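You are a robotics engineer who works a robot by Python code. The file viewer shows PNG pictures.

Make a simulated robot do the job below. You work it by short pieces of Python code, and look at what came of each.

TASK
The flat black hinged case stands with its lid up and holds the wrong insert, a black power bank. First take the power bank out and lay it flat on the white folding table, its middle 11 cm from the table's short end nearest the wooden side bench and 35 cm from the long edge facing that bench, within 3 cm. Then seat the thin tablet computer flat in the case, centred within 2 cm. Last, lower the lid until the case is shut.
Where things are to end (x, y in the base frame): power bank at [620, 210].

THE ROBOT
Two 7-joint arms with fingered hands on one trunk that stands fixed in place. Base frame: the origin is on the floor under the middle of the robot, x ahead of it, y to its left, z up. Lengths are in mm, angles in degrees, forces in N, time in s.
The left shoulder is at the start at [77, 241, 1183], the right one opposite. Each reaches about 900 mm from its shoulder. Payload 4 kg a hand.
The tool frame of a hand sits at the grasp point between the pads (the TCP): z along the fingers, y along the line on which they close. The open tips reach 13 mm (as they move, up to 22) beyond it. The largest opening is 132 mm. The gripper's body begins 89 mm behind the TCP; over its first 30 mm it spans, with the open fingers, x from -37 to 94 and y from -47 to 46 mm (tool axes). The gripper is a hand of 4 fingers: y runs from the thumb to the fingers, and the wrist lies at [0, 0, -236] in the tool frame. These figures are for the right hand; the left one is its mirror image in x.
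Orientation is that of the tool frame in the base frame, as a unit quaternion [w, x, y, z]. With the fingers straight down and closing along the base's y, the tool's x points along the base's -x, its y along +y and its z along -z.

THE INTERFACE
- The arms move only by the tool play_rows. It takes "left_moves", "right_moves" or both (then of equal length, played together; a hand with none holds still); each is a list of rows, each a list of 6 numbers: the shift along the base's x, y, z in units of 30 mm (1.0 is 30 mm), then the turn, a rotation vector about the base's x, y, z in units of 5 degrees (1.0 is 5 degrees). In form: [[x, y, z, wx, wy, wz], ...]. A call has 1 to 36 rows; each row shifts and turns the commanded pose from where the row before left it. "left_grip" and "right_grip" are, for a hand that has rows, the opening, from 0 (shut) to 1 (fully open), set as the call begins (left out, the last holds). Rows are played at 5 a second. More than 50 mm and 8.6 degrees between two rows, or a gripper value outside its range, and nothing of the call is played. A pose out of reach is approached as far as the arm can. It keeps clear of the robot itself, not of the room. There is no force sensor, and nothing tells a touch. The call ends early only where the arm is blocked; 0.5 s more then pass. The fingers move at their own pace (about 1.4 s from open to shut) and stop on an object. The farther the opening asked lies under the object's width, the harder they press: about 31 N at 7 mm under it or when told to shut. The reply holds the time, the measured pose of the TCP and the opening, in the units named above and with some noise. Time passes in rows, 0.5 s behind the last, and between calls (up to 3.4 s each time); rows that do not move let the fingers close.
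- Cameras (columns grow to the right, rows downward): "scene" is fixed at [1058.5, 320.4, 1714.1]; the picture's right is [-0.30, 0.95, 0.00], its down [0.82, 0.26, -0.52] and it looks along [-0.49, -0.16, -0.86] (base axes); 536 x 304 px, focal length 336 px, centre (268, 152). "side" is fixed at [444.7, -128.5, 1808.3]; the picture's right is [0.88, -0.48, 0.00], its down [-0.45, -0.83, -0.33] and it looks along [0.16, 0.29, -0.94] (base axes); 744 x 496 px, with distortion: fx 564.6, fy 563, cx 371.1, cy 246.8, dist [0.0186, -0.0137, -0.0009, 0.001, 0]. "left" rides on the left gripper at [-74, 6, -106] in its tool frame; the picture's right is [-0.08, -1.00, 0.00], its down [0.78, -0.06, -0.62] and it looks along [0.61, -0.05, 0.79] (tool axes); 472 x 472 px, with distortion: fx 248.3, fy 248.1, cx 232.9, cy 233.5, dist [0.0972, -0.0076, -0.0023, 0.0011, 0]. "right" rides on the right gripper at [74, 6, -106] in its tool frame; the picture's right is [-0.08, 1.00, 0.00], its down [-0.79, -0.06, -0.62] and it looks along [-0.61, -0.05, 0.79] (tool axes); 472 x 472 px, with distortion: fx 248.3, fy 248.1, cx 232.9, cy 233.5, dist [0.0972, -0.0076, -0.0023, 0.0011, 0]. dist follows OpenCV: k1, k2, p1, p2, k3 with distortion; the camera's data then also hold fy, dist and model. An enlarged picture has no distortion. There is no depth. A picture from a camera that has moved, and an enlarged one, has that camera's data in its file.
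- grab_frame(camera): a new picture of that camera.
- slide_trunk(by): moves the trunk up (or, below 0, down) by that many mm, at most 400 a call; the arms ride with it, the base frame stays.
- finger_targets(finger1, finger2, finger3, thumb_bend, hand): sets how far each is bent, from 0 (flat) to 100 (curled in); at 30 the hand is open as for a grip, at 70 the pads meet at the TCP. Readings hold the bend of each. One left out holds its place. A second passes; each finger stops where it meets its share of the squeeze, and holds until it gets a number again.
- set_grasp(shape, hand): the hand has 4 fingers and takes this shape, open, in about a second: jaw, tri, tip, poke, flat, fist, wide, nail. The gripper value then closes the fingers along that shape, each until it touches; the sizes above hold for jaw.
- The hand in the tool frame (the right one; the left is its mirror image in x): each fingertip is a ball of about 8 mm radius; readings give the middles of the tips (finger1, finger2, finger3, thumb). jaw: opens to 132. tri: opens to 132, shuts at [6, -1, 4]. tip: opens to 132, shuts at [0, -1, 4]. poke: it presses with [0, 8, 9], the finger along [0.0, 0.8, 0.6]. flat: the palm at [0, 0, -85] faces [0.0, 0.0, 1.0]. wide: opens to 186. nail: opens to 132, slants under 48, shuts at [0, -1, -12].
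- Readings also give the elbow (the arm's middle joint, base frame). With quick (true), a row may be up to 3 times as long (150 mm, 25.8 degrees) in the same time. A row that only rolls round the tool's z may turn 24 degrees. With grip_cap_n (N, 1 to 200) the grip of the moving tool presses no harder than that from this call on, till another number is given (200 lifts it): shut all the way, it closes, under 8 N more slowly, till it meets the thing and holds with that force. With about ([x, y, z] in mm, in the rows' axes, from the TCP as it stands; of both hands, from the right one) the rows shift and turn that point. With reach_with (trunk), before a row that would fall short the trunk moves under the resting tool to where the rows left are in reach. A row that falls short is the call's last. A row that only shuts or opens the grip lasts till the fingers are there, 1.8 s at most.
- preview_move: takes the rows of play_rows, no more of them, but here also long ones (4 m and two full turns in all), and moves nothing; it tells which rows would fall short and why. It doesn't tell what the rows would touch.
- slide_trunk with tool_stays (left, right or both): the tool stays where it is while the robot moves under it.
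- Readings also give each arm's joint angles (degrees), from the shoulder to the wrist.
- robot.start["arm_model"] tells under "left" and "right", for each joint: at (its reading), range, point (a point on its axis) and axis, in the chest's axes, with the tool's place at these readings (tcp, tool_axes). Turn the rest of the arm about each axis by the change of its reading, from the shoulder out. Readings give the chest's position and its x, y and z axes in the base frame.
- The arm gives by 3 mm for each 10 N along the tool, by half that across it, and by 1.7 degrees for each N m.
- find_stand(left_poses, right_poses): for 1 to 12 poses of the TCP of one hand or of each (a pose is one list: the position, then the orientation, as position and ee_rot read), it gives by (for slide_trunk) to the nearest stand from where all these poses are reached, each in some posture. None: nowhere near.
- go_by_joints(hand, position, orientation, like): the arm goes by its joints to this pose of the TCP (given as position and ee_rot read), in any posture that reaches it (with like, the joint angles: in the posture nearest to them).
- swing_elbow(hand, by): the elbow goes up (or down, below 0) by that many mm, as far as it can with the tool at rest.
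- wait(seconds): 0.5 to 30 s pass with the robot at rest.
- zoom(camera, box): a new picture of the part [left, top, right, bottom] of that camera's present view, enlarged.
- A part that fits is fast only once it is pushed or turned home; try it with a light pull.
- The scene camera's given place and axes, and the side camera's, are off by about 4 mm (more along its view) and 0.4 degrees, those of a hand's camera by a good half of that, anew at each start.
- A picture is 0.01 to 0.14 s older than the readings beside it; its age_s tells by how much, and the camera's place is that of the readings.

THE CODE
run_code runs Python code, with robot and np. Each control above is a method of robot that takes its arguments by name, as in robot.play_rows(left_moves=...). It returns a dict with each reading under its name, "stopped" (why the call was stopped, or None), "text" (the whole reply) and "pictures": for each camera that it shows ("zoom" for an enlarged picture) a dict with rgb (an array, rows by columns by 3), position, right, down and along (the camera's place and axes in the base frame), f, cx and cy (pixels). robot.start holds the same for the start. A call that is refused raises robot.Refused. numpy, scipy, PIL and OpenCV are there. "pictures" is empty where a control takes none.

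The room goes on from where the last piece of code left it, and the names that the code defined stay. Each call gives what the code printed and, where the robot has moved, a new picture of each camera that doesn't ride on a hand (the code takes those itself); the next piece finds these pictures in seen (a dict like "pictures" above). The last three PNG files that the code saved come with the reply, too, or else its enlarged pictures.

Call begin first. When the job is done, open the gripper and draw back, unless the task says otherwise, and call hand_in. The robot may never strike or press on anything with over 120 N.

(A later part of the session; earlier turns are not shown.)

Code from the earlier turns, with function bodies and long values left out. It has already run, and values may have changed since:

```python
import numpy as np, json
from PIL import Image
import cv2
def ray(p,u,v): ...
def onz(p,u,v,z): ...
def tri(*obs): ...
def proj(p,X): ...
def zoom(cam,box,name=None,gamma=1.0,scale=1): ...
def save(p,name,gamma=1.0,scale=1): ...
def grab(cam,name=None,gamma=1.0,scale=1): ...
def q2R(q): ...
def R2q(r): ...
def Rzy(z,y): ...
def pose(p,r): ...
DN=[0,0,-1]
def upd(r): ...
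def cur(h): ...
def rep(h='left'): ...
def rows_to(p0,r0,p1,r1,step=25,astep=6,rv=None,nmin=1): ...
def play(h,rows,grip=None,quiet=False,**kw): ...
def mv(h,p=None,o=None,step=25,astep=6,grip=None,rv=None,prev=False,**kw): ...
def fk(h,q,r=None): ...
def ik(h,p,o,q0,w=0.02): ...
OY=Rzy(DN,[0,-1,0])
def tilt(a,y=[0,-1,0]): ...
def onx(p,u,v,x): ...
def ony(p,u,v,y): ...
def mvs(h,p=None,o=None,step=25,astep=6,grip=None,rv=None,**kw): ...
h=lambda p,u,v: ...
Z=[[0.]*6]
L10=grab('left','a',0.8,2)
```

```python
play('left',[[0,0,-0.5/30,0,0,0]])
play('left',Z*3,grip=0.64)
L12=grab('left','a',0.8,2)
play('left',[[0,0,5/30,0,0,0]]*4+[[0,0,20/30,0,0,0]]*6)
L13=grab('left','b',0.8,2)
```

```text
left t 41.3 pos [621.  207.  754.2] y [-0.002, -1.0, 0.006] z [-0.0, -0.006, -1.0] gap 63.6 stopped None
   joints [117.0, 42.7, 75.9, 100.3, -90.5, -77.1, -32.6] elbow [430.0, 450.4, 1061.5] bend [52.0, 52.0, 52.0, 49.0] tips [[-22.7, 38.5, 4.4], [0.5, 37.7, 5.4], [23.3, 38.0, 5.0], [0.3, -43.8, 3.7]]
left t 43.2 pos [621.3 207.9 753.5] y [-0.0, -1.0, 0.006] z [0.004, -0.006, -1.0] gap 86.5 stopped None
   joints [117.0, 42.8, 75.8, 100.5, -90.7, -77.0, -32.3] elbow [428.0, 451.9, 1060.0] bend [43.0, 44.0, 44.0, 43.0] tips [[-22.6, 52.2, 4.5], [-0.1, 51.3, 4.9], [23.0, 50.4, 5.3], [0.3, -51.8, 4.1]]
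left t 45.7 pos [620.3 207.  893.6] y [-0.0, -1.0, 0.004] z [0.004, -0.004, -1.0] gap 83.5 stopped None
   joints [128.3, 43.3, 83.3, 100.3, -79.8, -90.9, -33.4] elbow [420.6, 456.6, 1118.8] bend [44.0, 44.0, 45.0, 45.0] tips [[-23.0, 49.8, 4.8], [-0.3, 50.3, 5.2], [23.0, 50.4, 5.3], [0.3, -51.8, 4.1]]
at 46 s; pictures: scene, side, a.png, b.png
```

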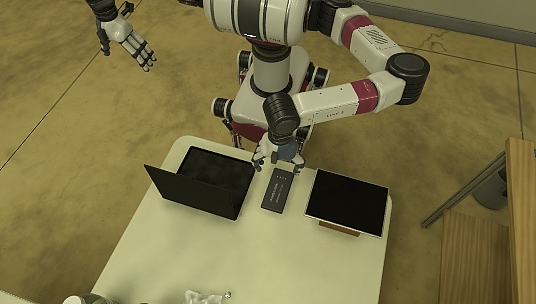

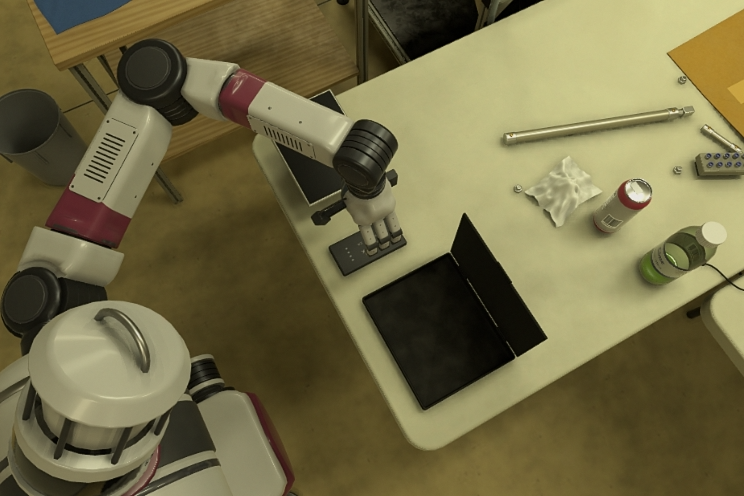

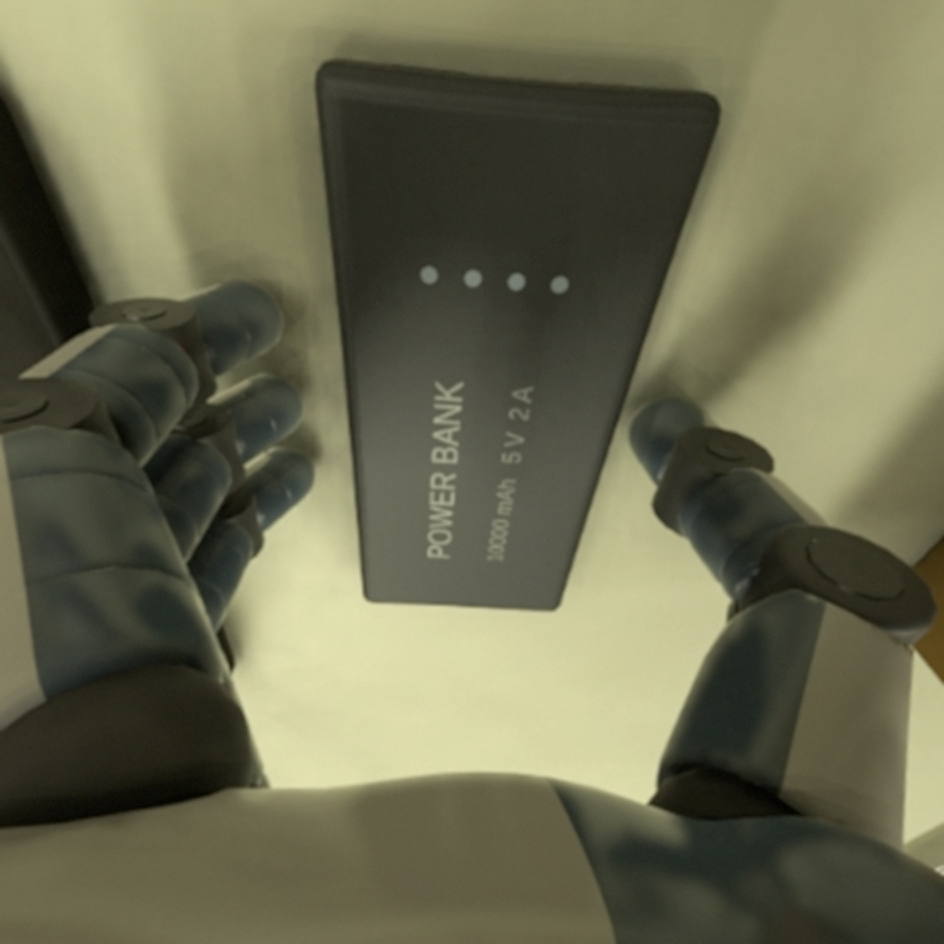

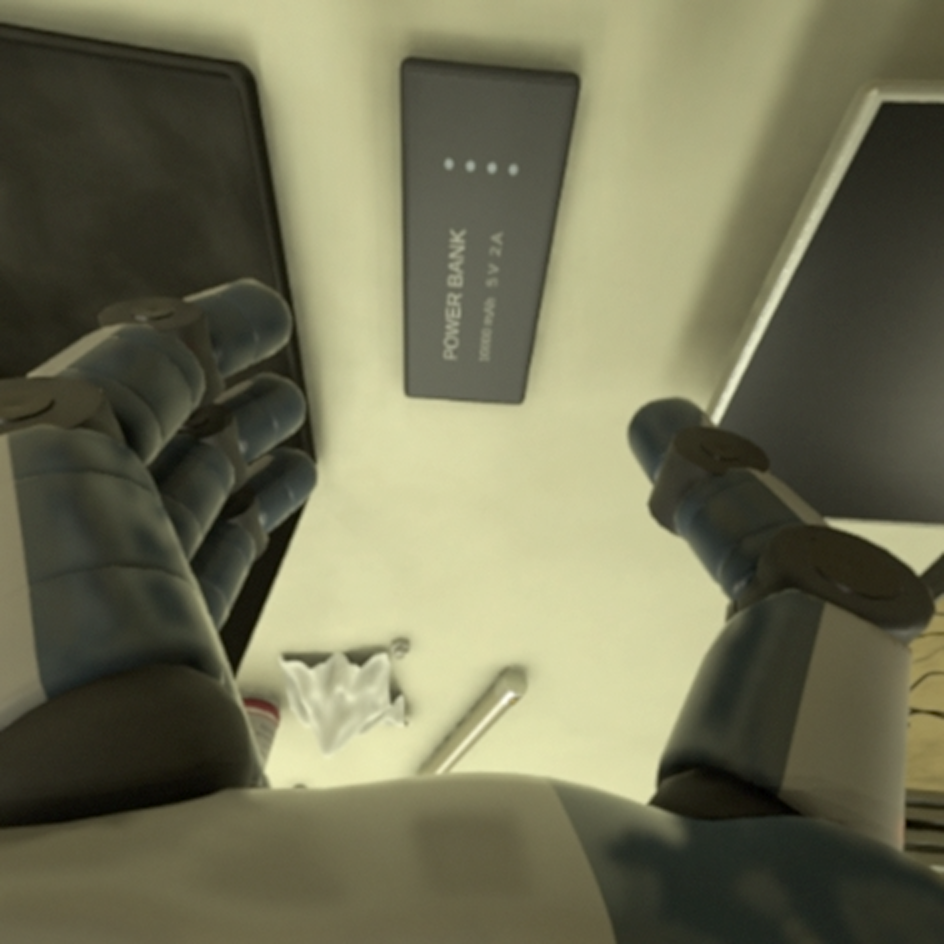

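```python
c=[onz(*h(L13,*uv),754) for uv in [(402,57),(581,73),(524,404),(405,397)]];print(np.array(c),np.mean(c,0))
mvs('left',[600,260,920],OY)
r=upd(robot.set_grasp(shape='wide',hand='left'));rep()
for g in (1.0,0.92,0.85,0.8,0.75):
    play('left',Z,grip=g)
    if g==0.85: 
        grab('left','a',0.8,2); zoom('scene',[230,90,370,200],'b',0.8,2)
```

```text
[[549.88 178.35 754.  ]
 [549.17 244.77 754.  ]
 [690.39 246.43 754.  ]
 [691.36 179.02 754.  ]] [620.2  212.14 754.  ]
left t 46.9 pos [599.9 260.4 919.8] y [0.0, -1.0, 0.0] z [0.002, 0.0, -1.0] gap 83.5 stopped None
   joints [132.5, 51.6, 82.9, 104.1, -77.7, -94.0, -37.7] elbow [385.9, 492.2, 1125.9] bend [44.0, 44.0, 45.0, 45.0] tips [[-23.0, 49.8, 4.8], [-0.3, 50.3, 5.2], [23.0, 50.4, 5.3], [0.3, -51.8, 4.1]]
left t 47.8 pos [600.1 260.8 920. ] y [0.0, -1.0, -0.006] z [0.002, 0.006, -1.0] gap 155.9 stopped None
   joints [132.5, 51.4, 82.8, 104.0, -77.8, -94.2, -37.7] elbow [382.3, 490.1, 1129.4] bend [3.0, 2.0, 3.0, 31.0] tips [[-22.7, 100.4, -11.8], [-0.2, 102.2, -11.4], [22.7, 101.2, -11.9], [-0.7, -98.4, -12.7]]
left t 48.2 pos [600.1 260.8 920. ] y [0.0, -1.0, -0.006] z [0.002, 0.006, -1.0] gap 185.3 stopped None
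   joints [132.5, 51.4, 82.8, 104.0, -77.8, -94.2, -37.7] elbow [382.3, 490.1, 1129.4] bend [2.0, 3.0, 2.0, 0.0] tips [[-23.0, 102.2, -12.6], [0.5, 101.8, -12.4], [23.0, 102.3, -11.4], [-0.6, -103.5, -16.7]]
left t 49.3 pos [600.1 260.8 920. ] y [0.0, -1.0, -0.006] z [0.002, 0.006, -1.0] gap 169.0 stopped None
   joints [132.5, 51.4, 82.8, 104.0, -77.8, -94.2, -37.7] elbow [382.3, 490.1, 1129.4] bend [13.0, 15.0, 13.0, 0.0] tips [[-23.0, 92.0, -6.6], [-0.3, 89.8, -6.4], [23.3, 92.0, -5.9], [0.7, -91.6, -7.4]]
left t 50.1 pos [600.1 260.8 920. ] y [0.0, -1.0, -0.006] z [0.002, 0.006, -1.0] gap 160.3 stopped None
   joints [132.5, 51.4, 82.8, 104.0, -77.8, -94.2, -37.7] elbow [382.3, 490.1, 1129.4] bend [18.0, 18.0, 17.0, 7.0] tips [[-23.2, 87.6, -3.1], [-0.1, 88.1, -3.2], [22.3, 88.0, -3.0], [0.8, -88.1, -4.8]]
left t 51.4 pos [600.1 260.8 920. ] y [0.0, -1.0, -0.006] z [0.002, 0.006, -1.0] gap 144.2 stopped None
   joints [132.5, 51.4, 82.8, 104.0, -77.8, -94.2, -37.7] elbow [382.3, 490.1, 1129.4] bend [24.0, 25.0, 26.0, 24.0] tips [[-22.9, 81.2, 1.2], [0.5, 79.6, 2.3], [23.9, 78.9, 1.7], [0.3, -79.8, 0.8]]
left t 52.1 pos [600.1 260.8 920. ] y [0.0, -1.0, -0.006] z [0.002, 0.006, -1.0] gap 142.1 stopped None
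   joints [132.5, 51.4, 82.8, 104.0, -77.8, -94.2, -37.7] elbow [382.3, 490.1, 1129.4] bend [26.0, 27.0, 27.0, 25.0] tips [[-23.1, 79.2, 1.3], [-0.2, 76.8, 2.8], [23.0, 77.0, 3.5], [0.6, -75.3, 3.2]]
at 52 s; pictures: scene, side, a.png, b.png
```

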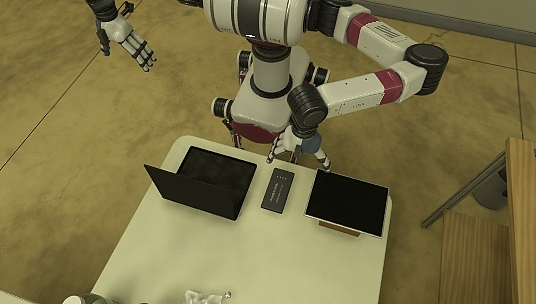

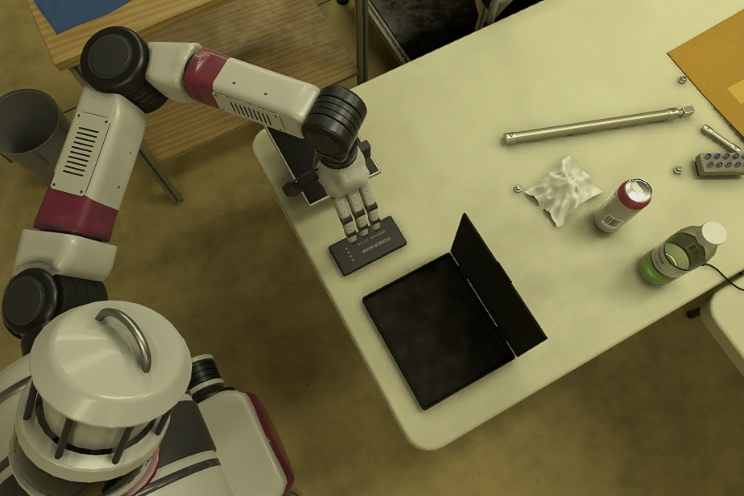

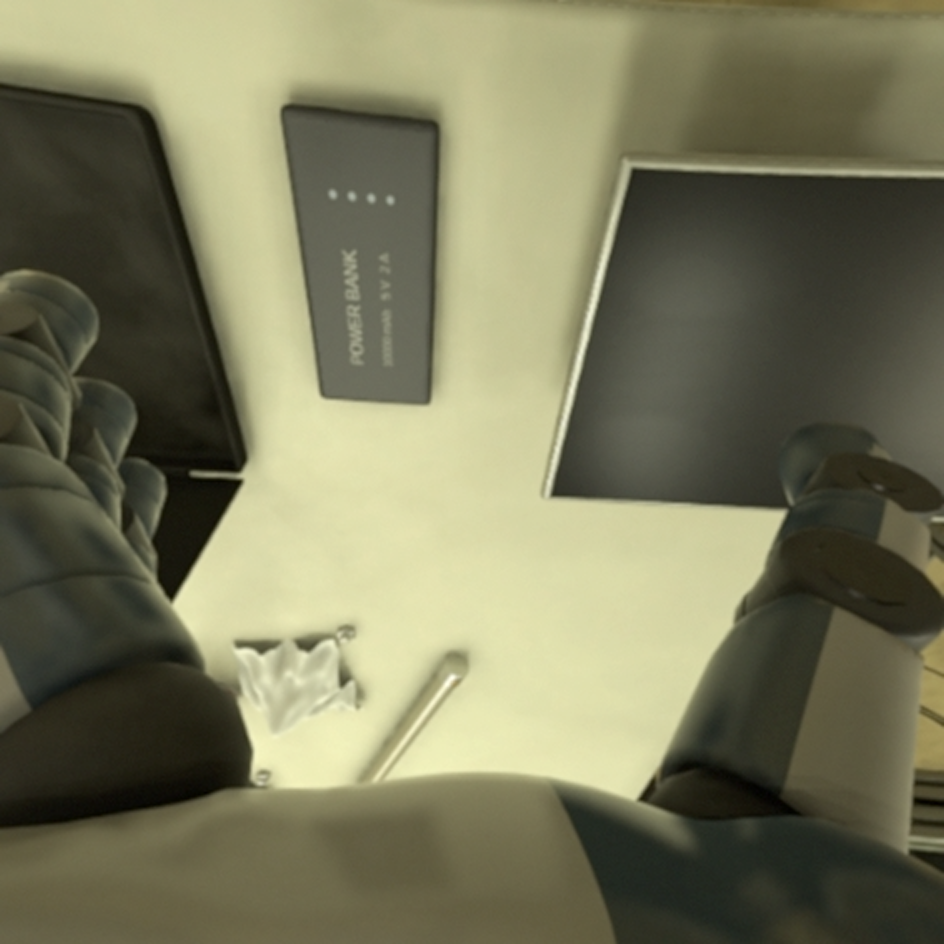

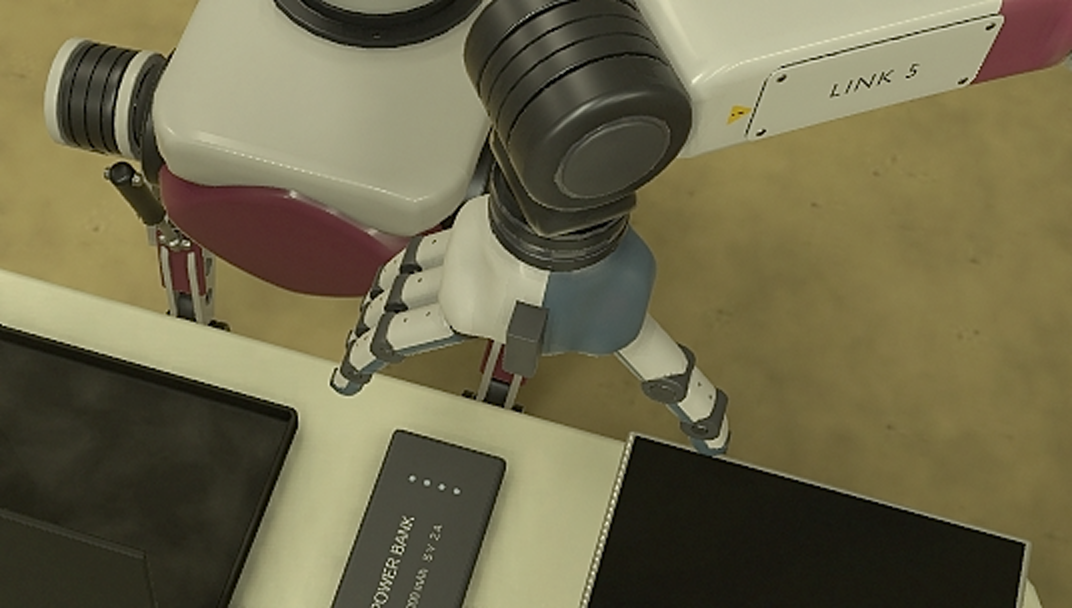

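```python
OX=Rzy(DN,[1,0,0])
mvs('left',[620,240,900],OX)
mvs('left',[645,120,850],OX)
C1=grab('left','a',0.6,2)
mvs('left',[650,-30,830],OX)
C2=grab('left','b',0.6,2)
```

```text
left t 55.8 pos [620.1 239.6 900.1] y [1.0, 0.001, -0.001] z [-0.001, -0.001, -1.0] gap 135.5 stopped None
   joints [133.1, 46.9, 77.9, 100.1, -77.1, -89.3, 51.8] elbow [401.5, 472.7, 1135.9] bend [27.0, 27.0, 27.0, 31.0] tips [[-23.1, 77.5, 3.6], [-0.8, 78.7, 2.7], [23.0, 77.0, 3.5], [-0.2, -78.5, 0.8]]
left t 57.5 pos [643.2 119.9 848.7] y [1.0, 0.0, -0.003] z [-0.003, 0.0, -1.0] gap 135.5 stopped None
   joints [127.3, 29.0, 76.7, 92.0, -78.9, -82.7, 60.9] elbow [467.7, 383.4, 1121.0] bend [27.0, 27.0, 27.0, 31.0] tips [[-23.1, 77.5, 3.6], [-0.8, 78.7, 2.7], [23.0, 77.0, 3.5], [-0.2, -78.5, 0.8]]
left t 59.4 pos [651.2 -28.9 829.8] y [1.0, -0.001, 0.004] z [0.004, -0.001, -1.0] gap 135.5 stopped None
   joints [124.0, 6.1, 77.9, 74.5, -78.3, -81.9, 66.5] elbow [497.2, 246.7, 1104.1] bend [27.0, 27.0, 27.0, 31.0] tips [[-23.1, 77.5, 3.6], [-0.8, 78.7, 2.7], [23.0, 77.0, 3.5], [-0.2, -78.5, 0.8]]
at 59 s; pictures: scene, side, a.png, b.png
```

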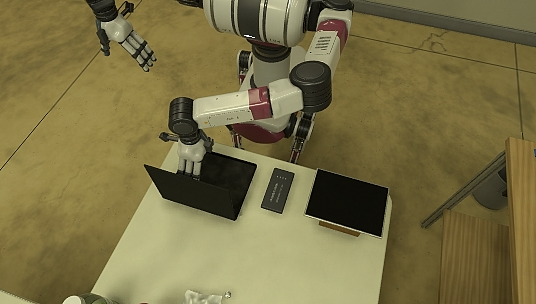

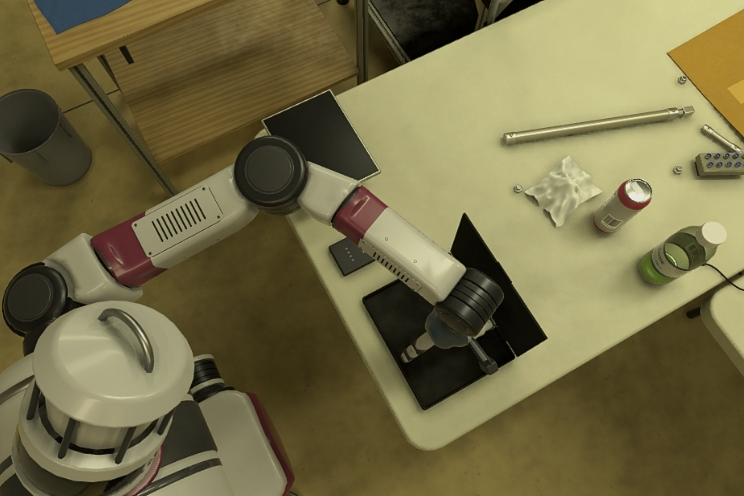

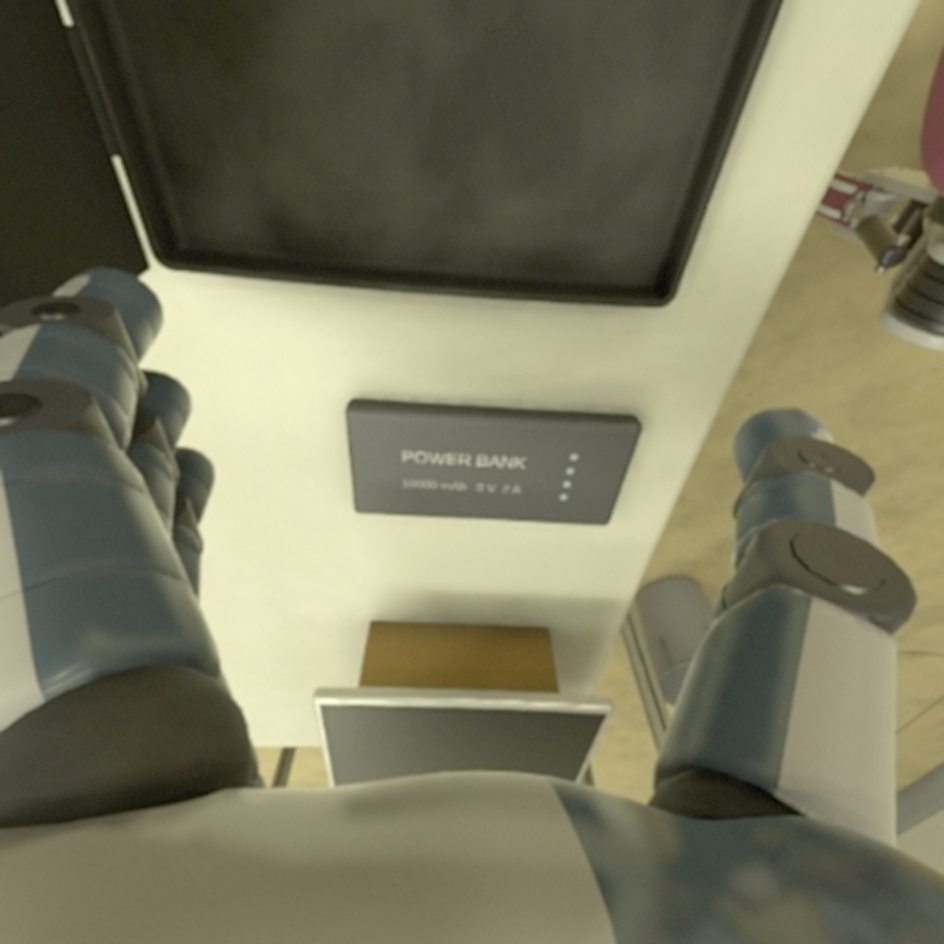

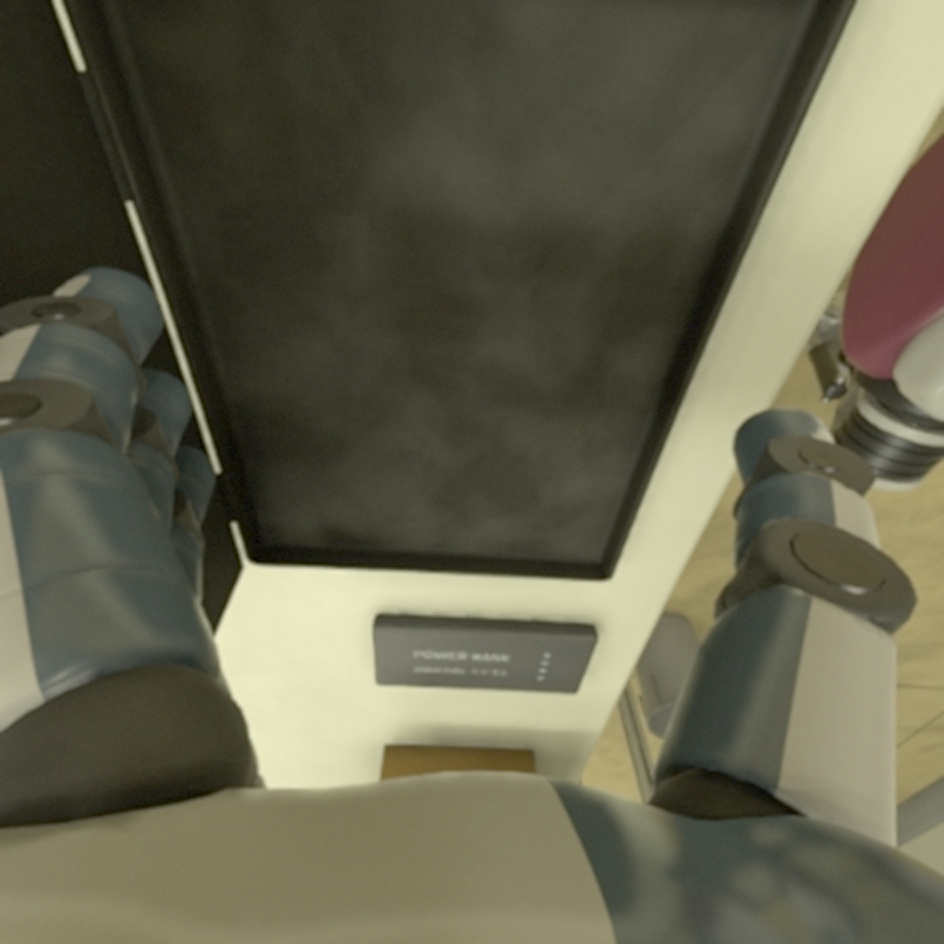

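```python
def rect(p,z,xr,yr,s=4,gamma=0.5,grid=10,name=None):
    xs=np.arange(xr[1],xr[0],-1/s);ys=np.arange(yr[1],yr[0],-1/s)
    X,Y=np.meshgrid(xs,ys,indexing='ij')
    P=np.stack([X.ravel(),Y.ravel(),np.full(X.size,z)],1)-p['position']
    c=np.stack([P@p['right'],P@p['down'],P@p['along']],1)
    x=c[:,0]/c[:,2];y=c[:,1]/c[:,2]
    if p.get('dist') is not None:
        k1,k2,p1,p2,k3=p['dist'];r2=x*x+y*y;f=1+k1*r2+k2*r2**2+k3*r2**3
        x,y=x*f+2*p1*x*y+p2*(r2+2*x*x),y*f+p1*(r2+2*y*y)+2*p2*x*y
    u=(x*p['f']+p['cx']).reshape(X.shape).astype(np.float32);v=(y*p.get('fy',p['f'])+p['cy']).reshape(X.shape).astype(np.float32)
    im=cv2.remap(p['rgb'],u,v,cv2.INTER_CUBIC)
    im=(255*(im/255.)**gamma).astype(np.uint8).copy()
    if grid:
      for x in range(int(np.ceil(xr[0]/grid)*grid),int(xr[1]),grid):
        i=int(round((xr[1]-x)*s))
        if i<im.shape[0]:
            im[i,::6]=(255,0,0);cv2.putText(im,str(x),(2,i-2),0,0.4,(0,255,255),1)
      for y in range(int(np.ceil(yr[0]/grid)*grid),int(yr[1]),grid):
        j=int(round((yr[1]-y)*s))
        if j<im.shape[1]:
            im[::6,j]=(255,0,0);cv2.putText(im,str(y),(j+2,12),0,0.4,(0,255,255),1)
    if name: Image.fromarray(im).save(name+'.png')
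    return im
Za=zoom('left',[10,0,130,120]);Zb=zoom('left',[320,0,440,120]);Zc=zoom('left',[100,170,340,310])
a=rect(Za,754,[730,780],[-110,-20],10,0.4,5);b=rect(Zb,754,[535,585],[-110,-20],10,0.4,5)
Image.fromarray(np.vstack([a,b])).save('a.png')
rect(Zc,754,[540,780],[60,140],4,0.4,10,'b');
```

```text
at 59 s; pictures: a.png, b.png
```

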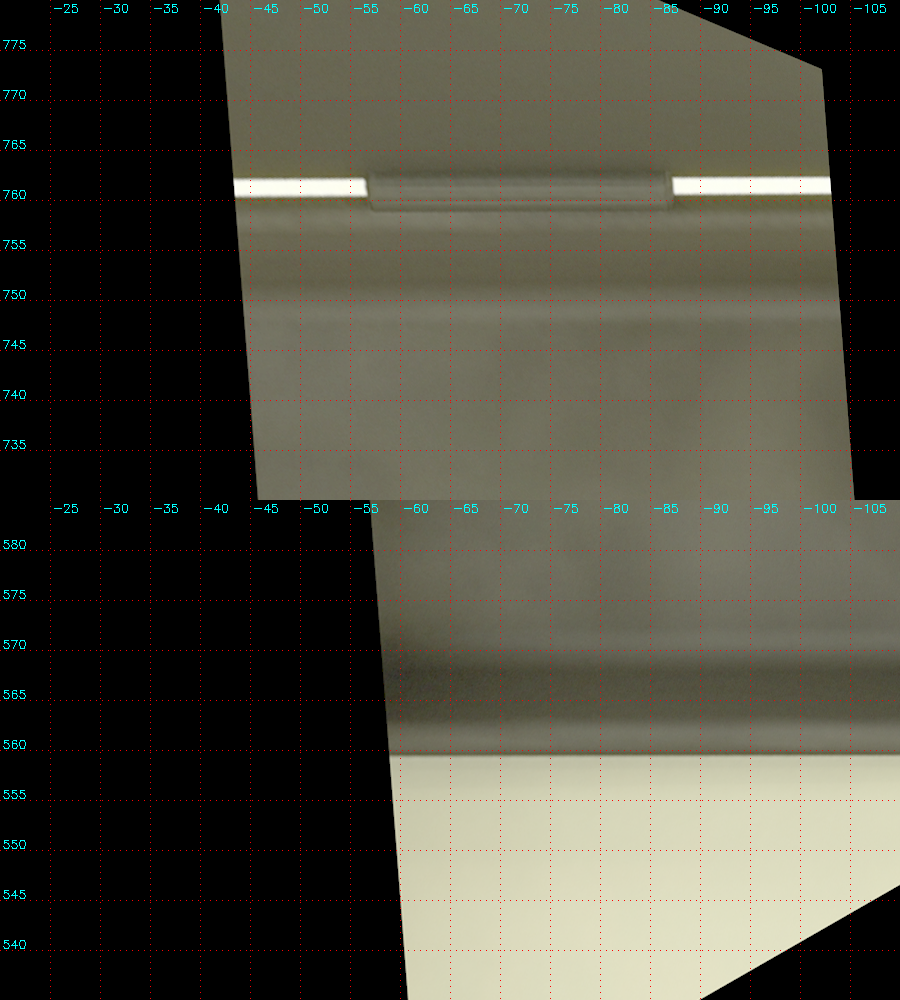

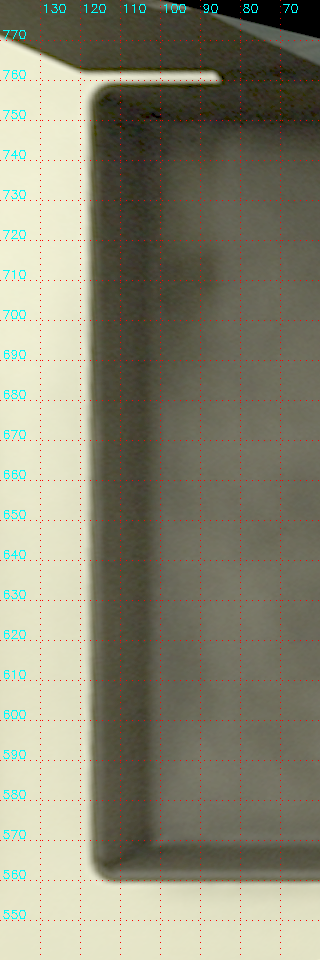

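```python
mvs('left',[640,0,900],OX)
mvs('left',[628,330,930],OX)
play('left',Z,grip=1.0)
T1=grab('left','a',0.8,2)
mvs('left',[628,423,900],OX)
T2=grab('left','b',0.8,2)
a=rect(T1,820,[530,730],[290,560],3,0.7,10);b=rect(T2,820,[530,730],[290,560],3,0.7,10)
Image.fromarray(np.vstack([a,b])).save('c.png')
```

```text
left t 60.7 pos [640.    0.9 901.6] y [1.0, -0.001, 0.006] z [0.006, -0.003, -1.0] gap 135.5 stopped None
   joints [130.9, 11.6, 80.8, 80.2, -73.8, -86.8, 66.8] elbow [489.9, 277.9, 1146.0] bend [27.0, 27.0, 27.0, 31.0] tips [[-23.1, 77.5, 3.6], [-0.8, 78.7, 2.7], [23.0, 77.0, 3.5], [-0.2, -78.5, 0.8]]
left t 63.9 pos [628.1 329.1 929.3] y [1.0, 0.008, -0.004] z [-0.004, -0.001, -1.0] gap 135.5 stopped None
   joints [135.8, 55.0, 78.7, 94.9, -77.5, -95.2, 39.7] elbow [366.3, 506.1, 1130.7] bend [27.0, 27.0, 27.0, 31.0] tips [[-23.1, 77.5, 3.6], [-0.8, 78.7, 2.7], [23.0, 77.0, 3.5], [-0.2, -78.5, 0.8]]
left t 64.8 pos [627.7 329.1 929.5] y [1.0, 0.008, -0.004] z [-0.004, 0.001, -1.0] gap 185.3 stopped None
   joints [135.8, 55.0, 78.7, 95.0, -77.5, -95.3, 39.8] elbow [366.3, 506.1, 1130.7] bend [2.0, 1.0, 2.0, 0.0] tips [[-23.1, 102.1, -12.2], [-0.6, 102.5, -12.8], [23.3, 102.4, -11.9], [0.3, -102.0, -16.2]]
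left t 66.2 pos [627.1 422.1 899.9] y [1.0, 0.0, -0.006] z [-0.006, 0.0, -1.0] gap 185.4 stopped None
   joints [134.5, 63.1, 76.2, 90.1, -81.2, -94.0, 26.1] elbow [332.1, 535.6, 1109.7] bend [2.0, 1.0, 3.0, 0.0] tips [[-23.1, 101.9, -13.2], [-0.6, 102.5, -12.8], [23.1, 101.5, -12.1], [0.3, -102.0, -16.2]]
at 66 s; pictures: scene, side, a.png, b.png, c.png
```

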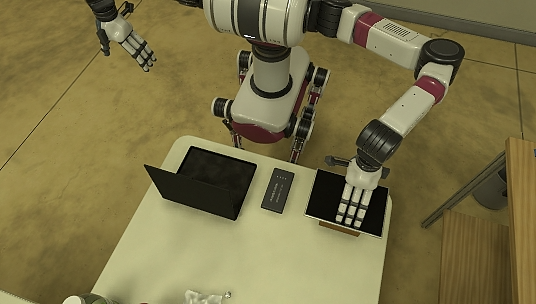

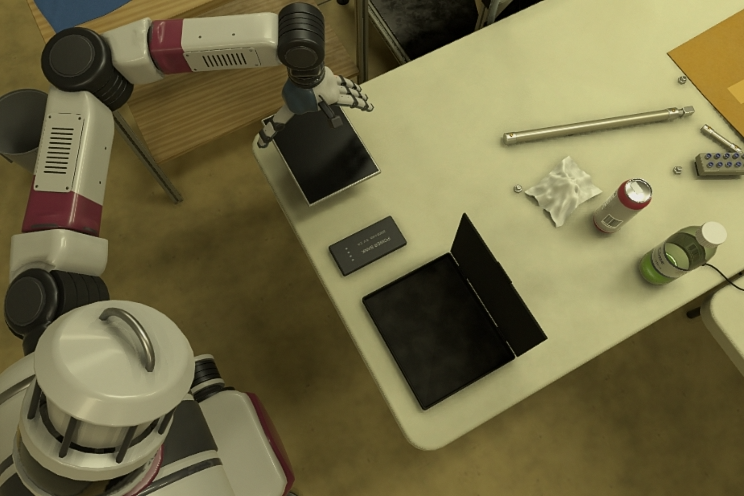

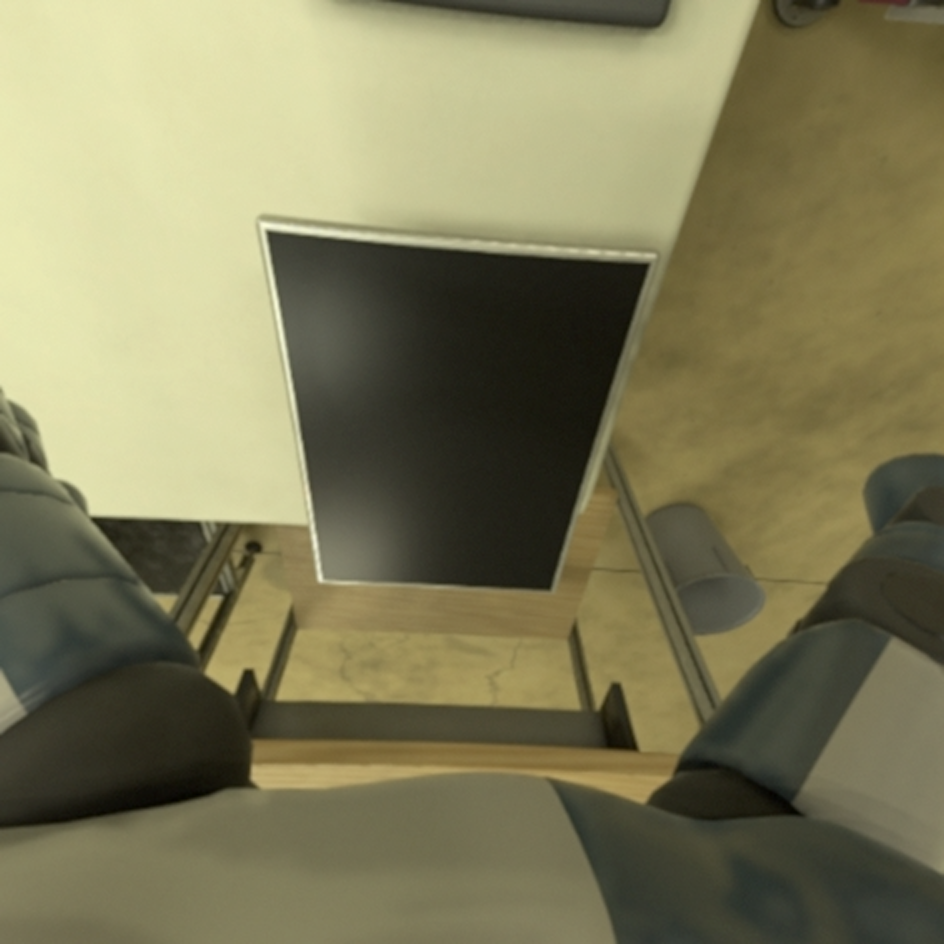

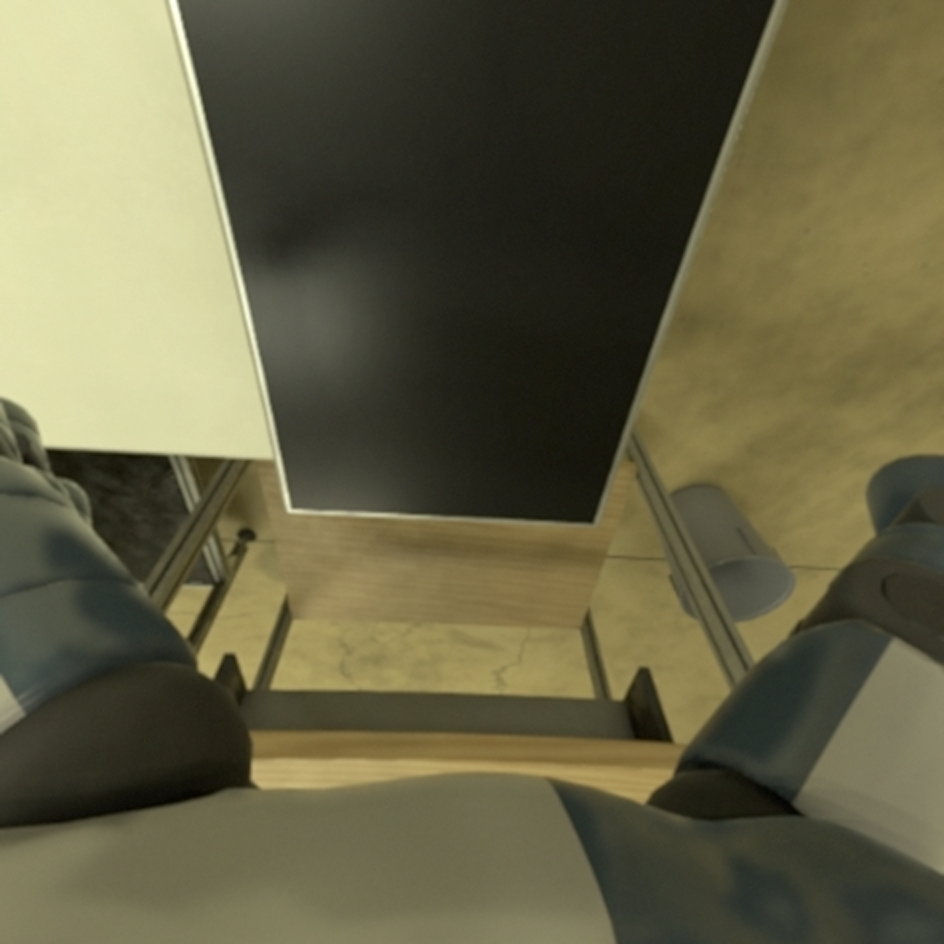

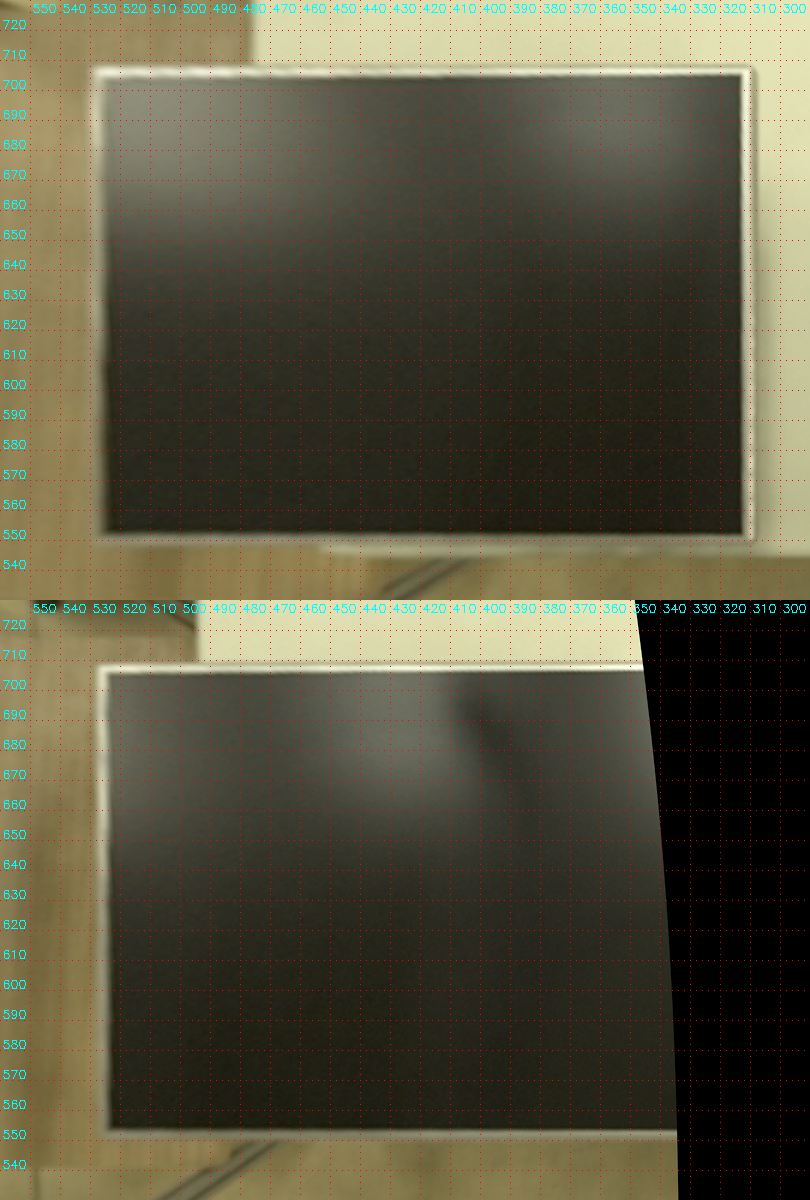

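```python
mvs('left',[629,420,850],OX,step=15)
mvs('left',[629,420,822],OX,step=8)
play('left',Z*2,grip=0.93)
mvs('left',[629,420,813],OX,step=3)
play('left',Z*2)
T3=grab('left','a',0.8,2)
zoom('scene',[290,150,410,250],'b',0.8,2);
zoom('side',[240,70,400,220],'c',0.8,1.5);
```

```text
left t 67.4 pos [630.2 419.3 849.6] y [1.0, -0.0, 0.001] z [0.001, 0.004, -1.0] gap 185.4 stopped None
   joints [130.9, 63.3, 73.2, 91.6, -83.2, -87.3, 26.9] elbow [331.8, 536.1, 1098.4] bend [2.0, 1.0, 3.0, 0.0] tips [[-23.1, 101.9, -13.2], [-0.6, 102.5, -12.8], [23.1, 101.5, -12.1], [0.3, -102.0, -16.2]]
left t 68.4 pos [627.7 419.8 822.6] y [1.0, -0.003, 0.004] z [0.004, -0.004, -1.0] gap 185.4 stopped None
   joints [127.2, 64.2, 74.0, 91.9, -84.7, -84.6, 26.7] elbow [332.9, 539.1, 1085.4] bend [2.0, 1.0, 3.0, 0.0] tips [[-23.1, 101.9, -13.2], [-0.6, 102.5, -12.8], [23.1, 101.5, -12.1], [0.3, -102.0, -16.2]]
left t 69.7 pos [627.9 419.5 822.7] y [1.0, -0.003, 0.004] z [0.004, -0.004, -1.0] gap 171.8 stopped None
   joints [127.3, 64.1, 74.0, 92.0, -84.7, -84.5, 26.7] elbow [332.1, 537.5, 1086.3] bend [11.0, 10.0, 11.0, 0.0] tips [[-22.2, 94.4, -7.9], [0.3, 94.5, -7.9], [23.2, 93.3, -7.4], [0.4, -95.0, -9.9]]
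left t 70.8 pos [630.8 423.4 813.5] y [1.0, -0.003, 0.003] z [0.003, 0.003, -1.0] gap 172.4 stopped None
   joints [126.4, 63.6, 73.2, 91.3, -85.3, -83.4, 26.6] elbow [334.3, 535.3, 1082.5] bend [11.0, 10.0, 11.0, 0.0] tips [[-22.2, 94.4, -7.9], [0.3, 94.5, -7.9], [23.2, 93.3, -7.4], [0.4, -95.0, -9.9]]
left t 71.3 pos [630.8 423.3 813.6] y [1.0, -0.003, 0.003] z [0.003, 0.003, -1.0] gap 172.4 stopped None
   joints [126.4, 63.6, 73.2, 91.3, -85.3, -83.4, 26.6] elbow [334.3, 535.3, 1082.5] bend [11.0, 10.0, 11.0, 0.0] tips [[-22.2, 94.4, -7.9], [0.3, 94.5, -7.9], [23.2, 93.3, -7.4], [0.4, -95.0, -9.9]]
at 71 s; pictures: scene, side, a.png, b.png, c.png
```

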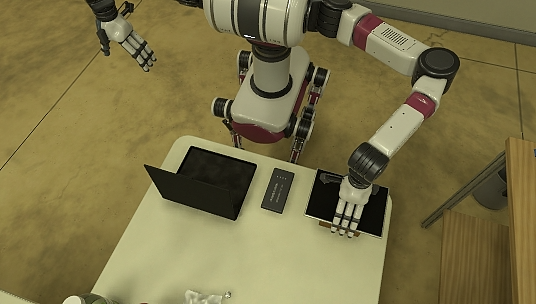

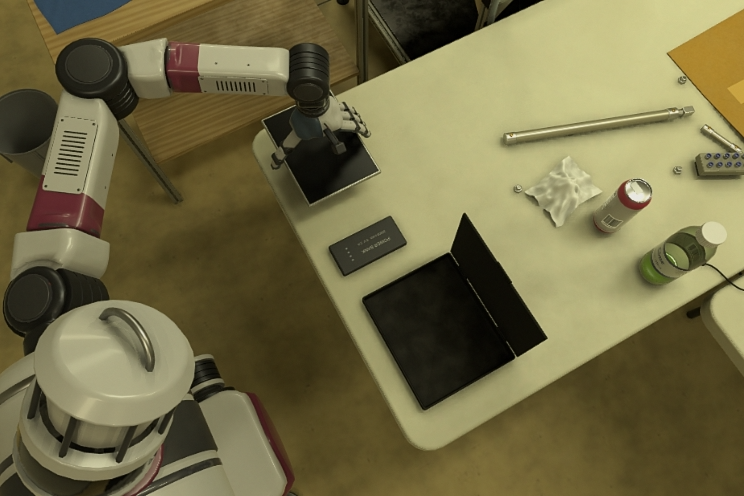

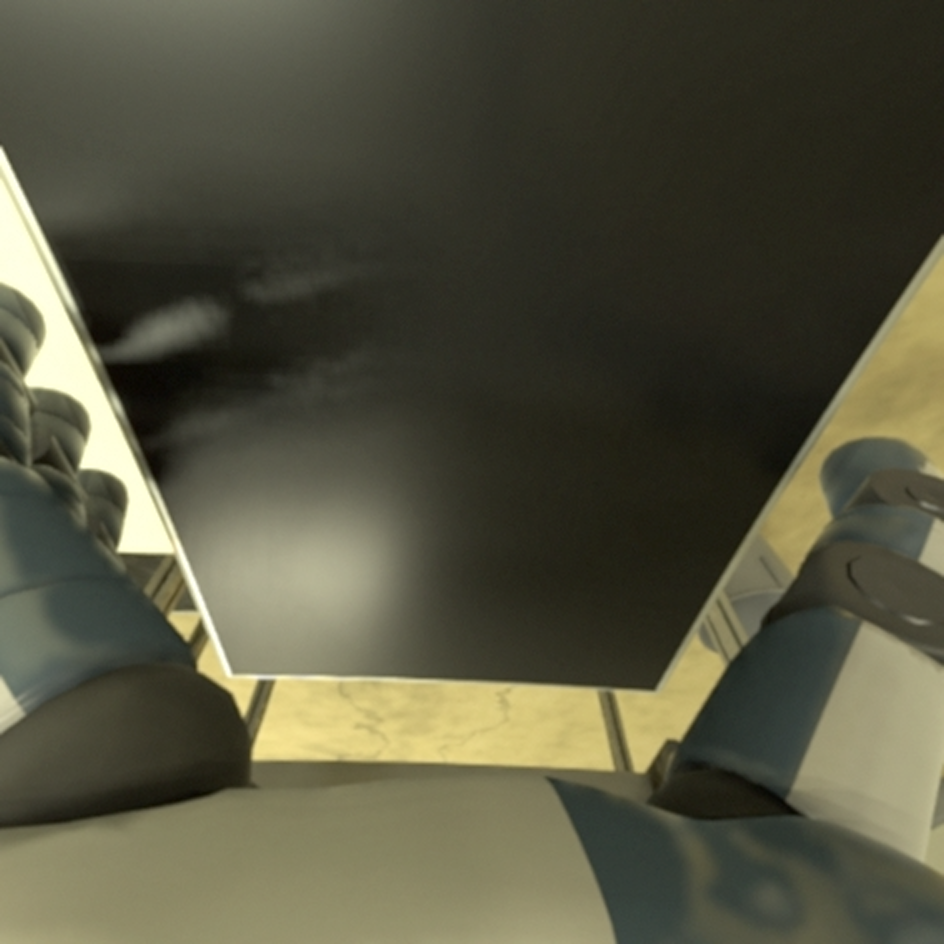

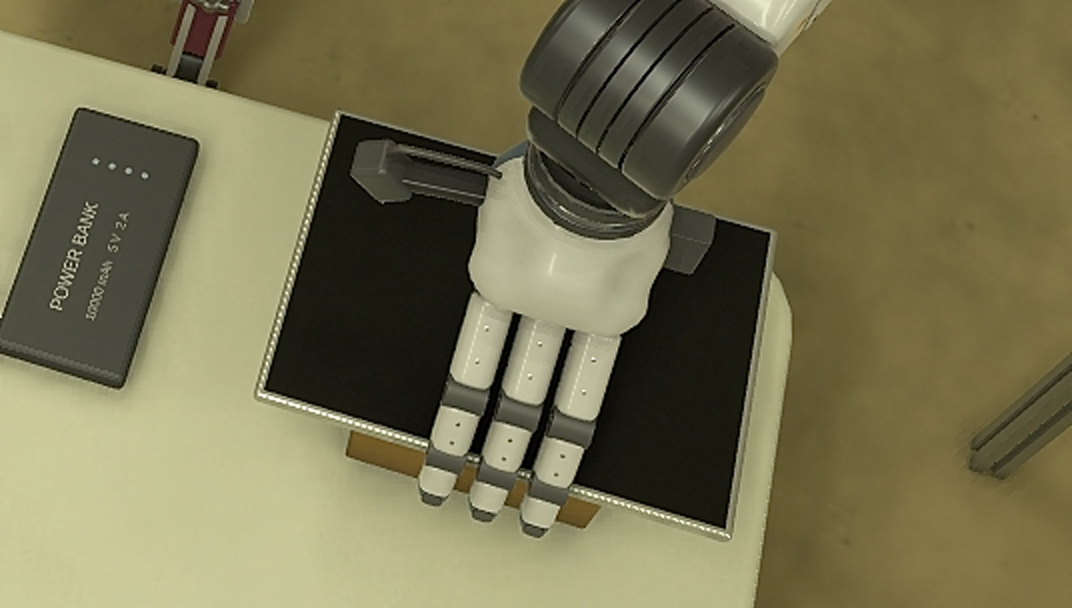

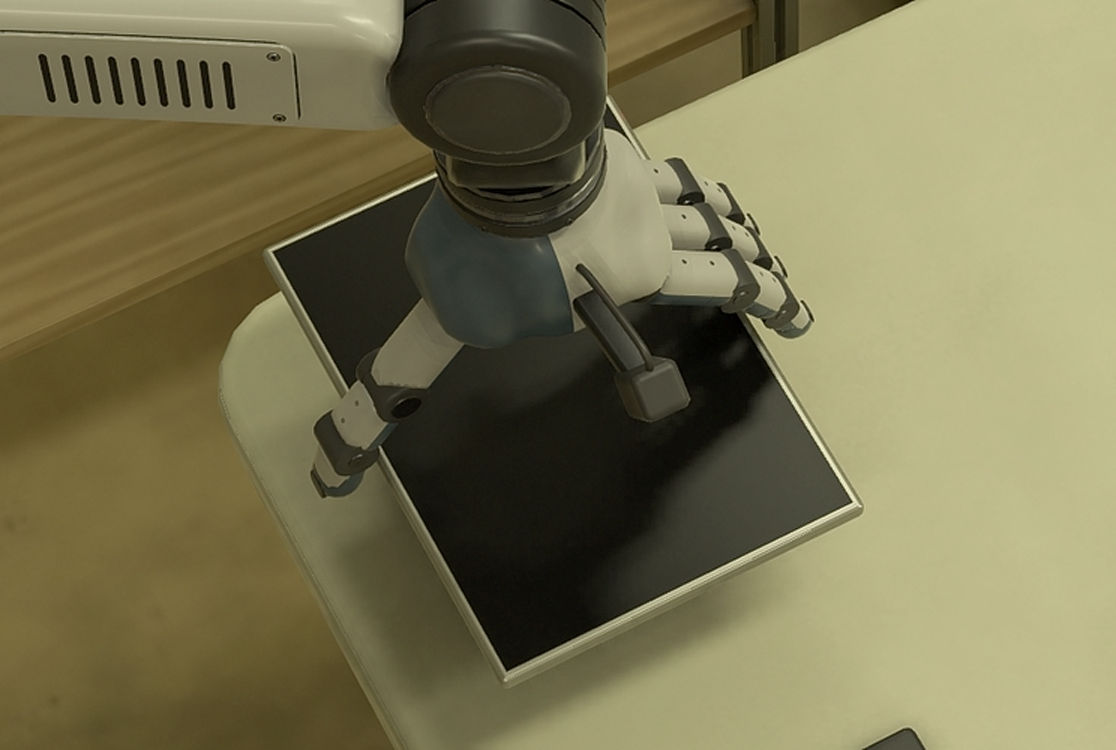

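```python
print(tri(h(T1,321,580),h(T2,291,509),h(T3,233,674)),tri(h(T1,552,589),h(T2,594,522),h(T3,655,689)))
a=rect(T3,821,[535,725],[380,550],4,0.7,10,'a')
mvs('left',[629,420,812.5],Rzy([0.008,0,-1],[1,0,0]),step=3)
play('left',Z*2)
```

```text
(array([704.78, 524.09, 821.66]), [0.6, 0.6, 0.4]) (array([551.78, 524.06, 820.29]), [1.2, 1.0, 0.3])
left t 72.1 pos [627.2 417.7 811.3] y [1.0, 0.0, 0.004] z [0.004, -0.004, -1.0] gap 172.4 stopped None
   joints [126.4, 63.9, 73.2, 92.3, -85.2, -83.0, 27.3] elbow [333.9, 536.8, 1083.7] bend [11.0, 10.0, 11.0, 0.0] tips [[-22.2, 94.4, -7.9], [0.3, 94.5, -7.9], [23.2, 93.3, -7.4], [0.4, -95.0, -9.9]]
left t 72.6 pos [627.4 417.7 811.3] y [1.0, 0.0, 0.004] z [0.004, -0.004, -1.0] gap 172.4 stopped None
   joints [126.4, 63.9, 73.2, 92.3, -85.1, -83.0, 27.2] elbow [333.9, 536.8, 1083.7] bend [11.0, 10.0, 11.0, 0.0] tips [[-22.2, 94.4, -7.9], [0.3, 94.5, -7.9], [23.2, 93.3, -7.4], [0.4, -95.0, -9.9]]
at 73 s; pictures: scene, side, a.png
```

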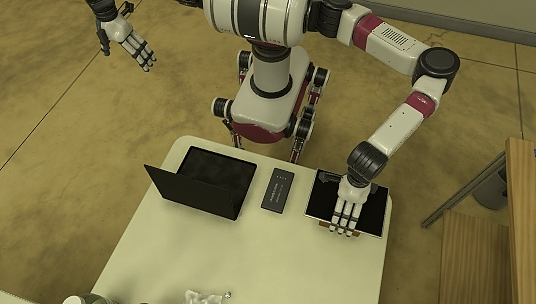

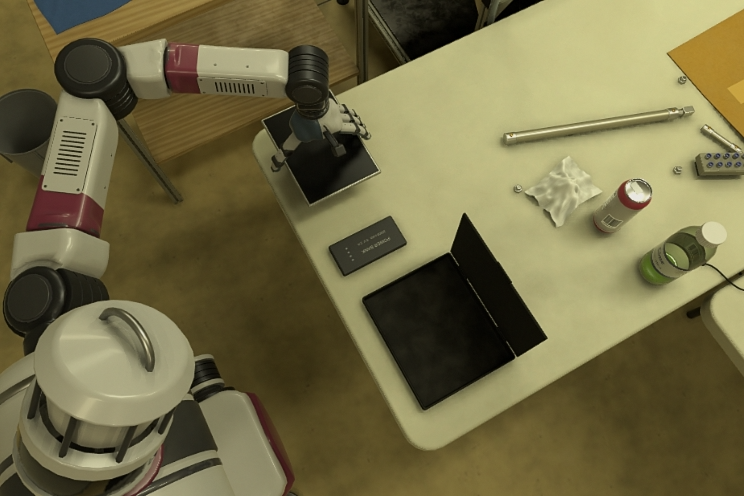

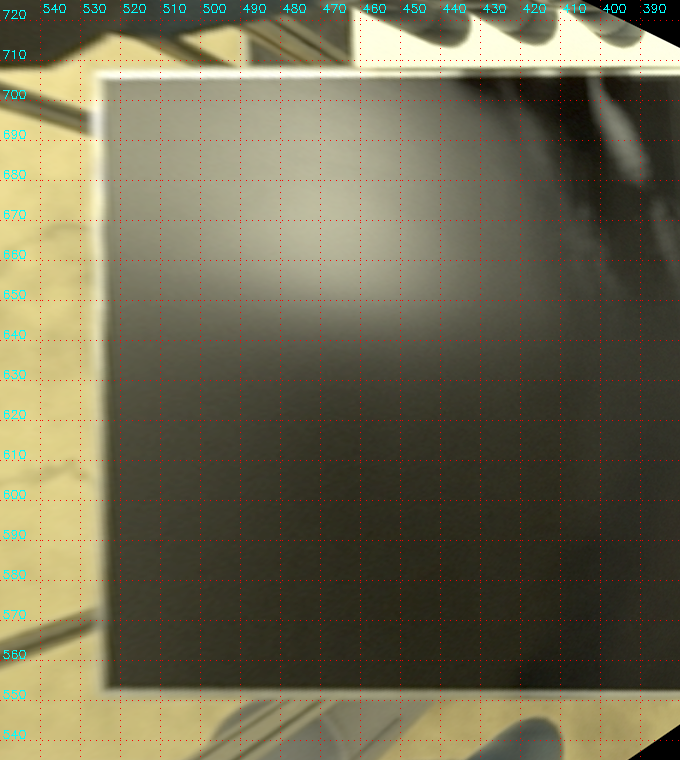

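```python
def trim(h_,p,o,n=4,g=0.55,tol=0.9,atol=0.35):
    for i in range(n):
        p0,r0=cur(h_);d=np.array(p)-p0;rv=(o*r0.inv()).as_rotvec(degrees=True)
        if np.abs(d).max()<tol and np.abs(rv).max()<atol: break
        play(h_,[list(map(float,np.r_[d*g/30,rv*g/5]))]+Z,quiet=True)
    rep(h_)
OXt=Rzy([0.008,0,-1],[1,0,0])
trim('left',[628.7,420,812.7],OXt)
```

```text
left t 74.3 pos [629.1 419.7 812.2] y [1.0, 0.006, 0.008] z [0.008, -0.003, -1.0] gap 172.4 stopped None
   joints [126.6, 63.9, 73.1, 92.0, -85.2, -83.0, 27.3] elbow [333.2, 536.6, 1080.4] bend [11.0, 10.0, 11.0, 0.0] tips [[-22.2, 94.4, -7.9], [0.3, 94.5, -7.9], [23.2, 93.3, -7.4], [0.4, -95.0, -9.9]]
at 74 s; pictures: scene, side
```

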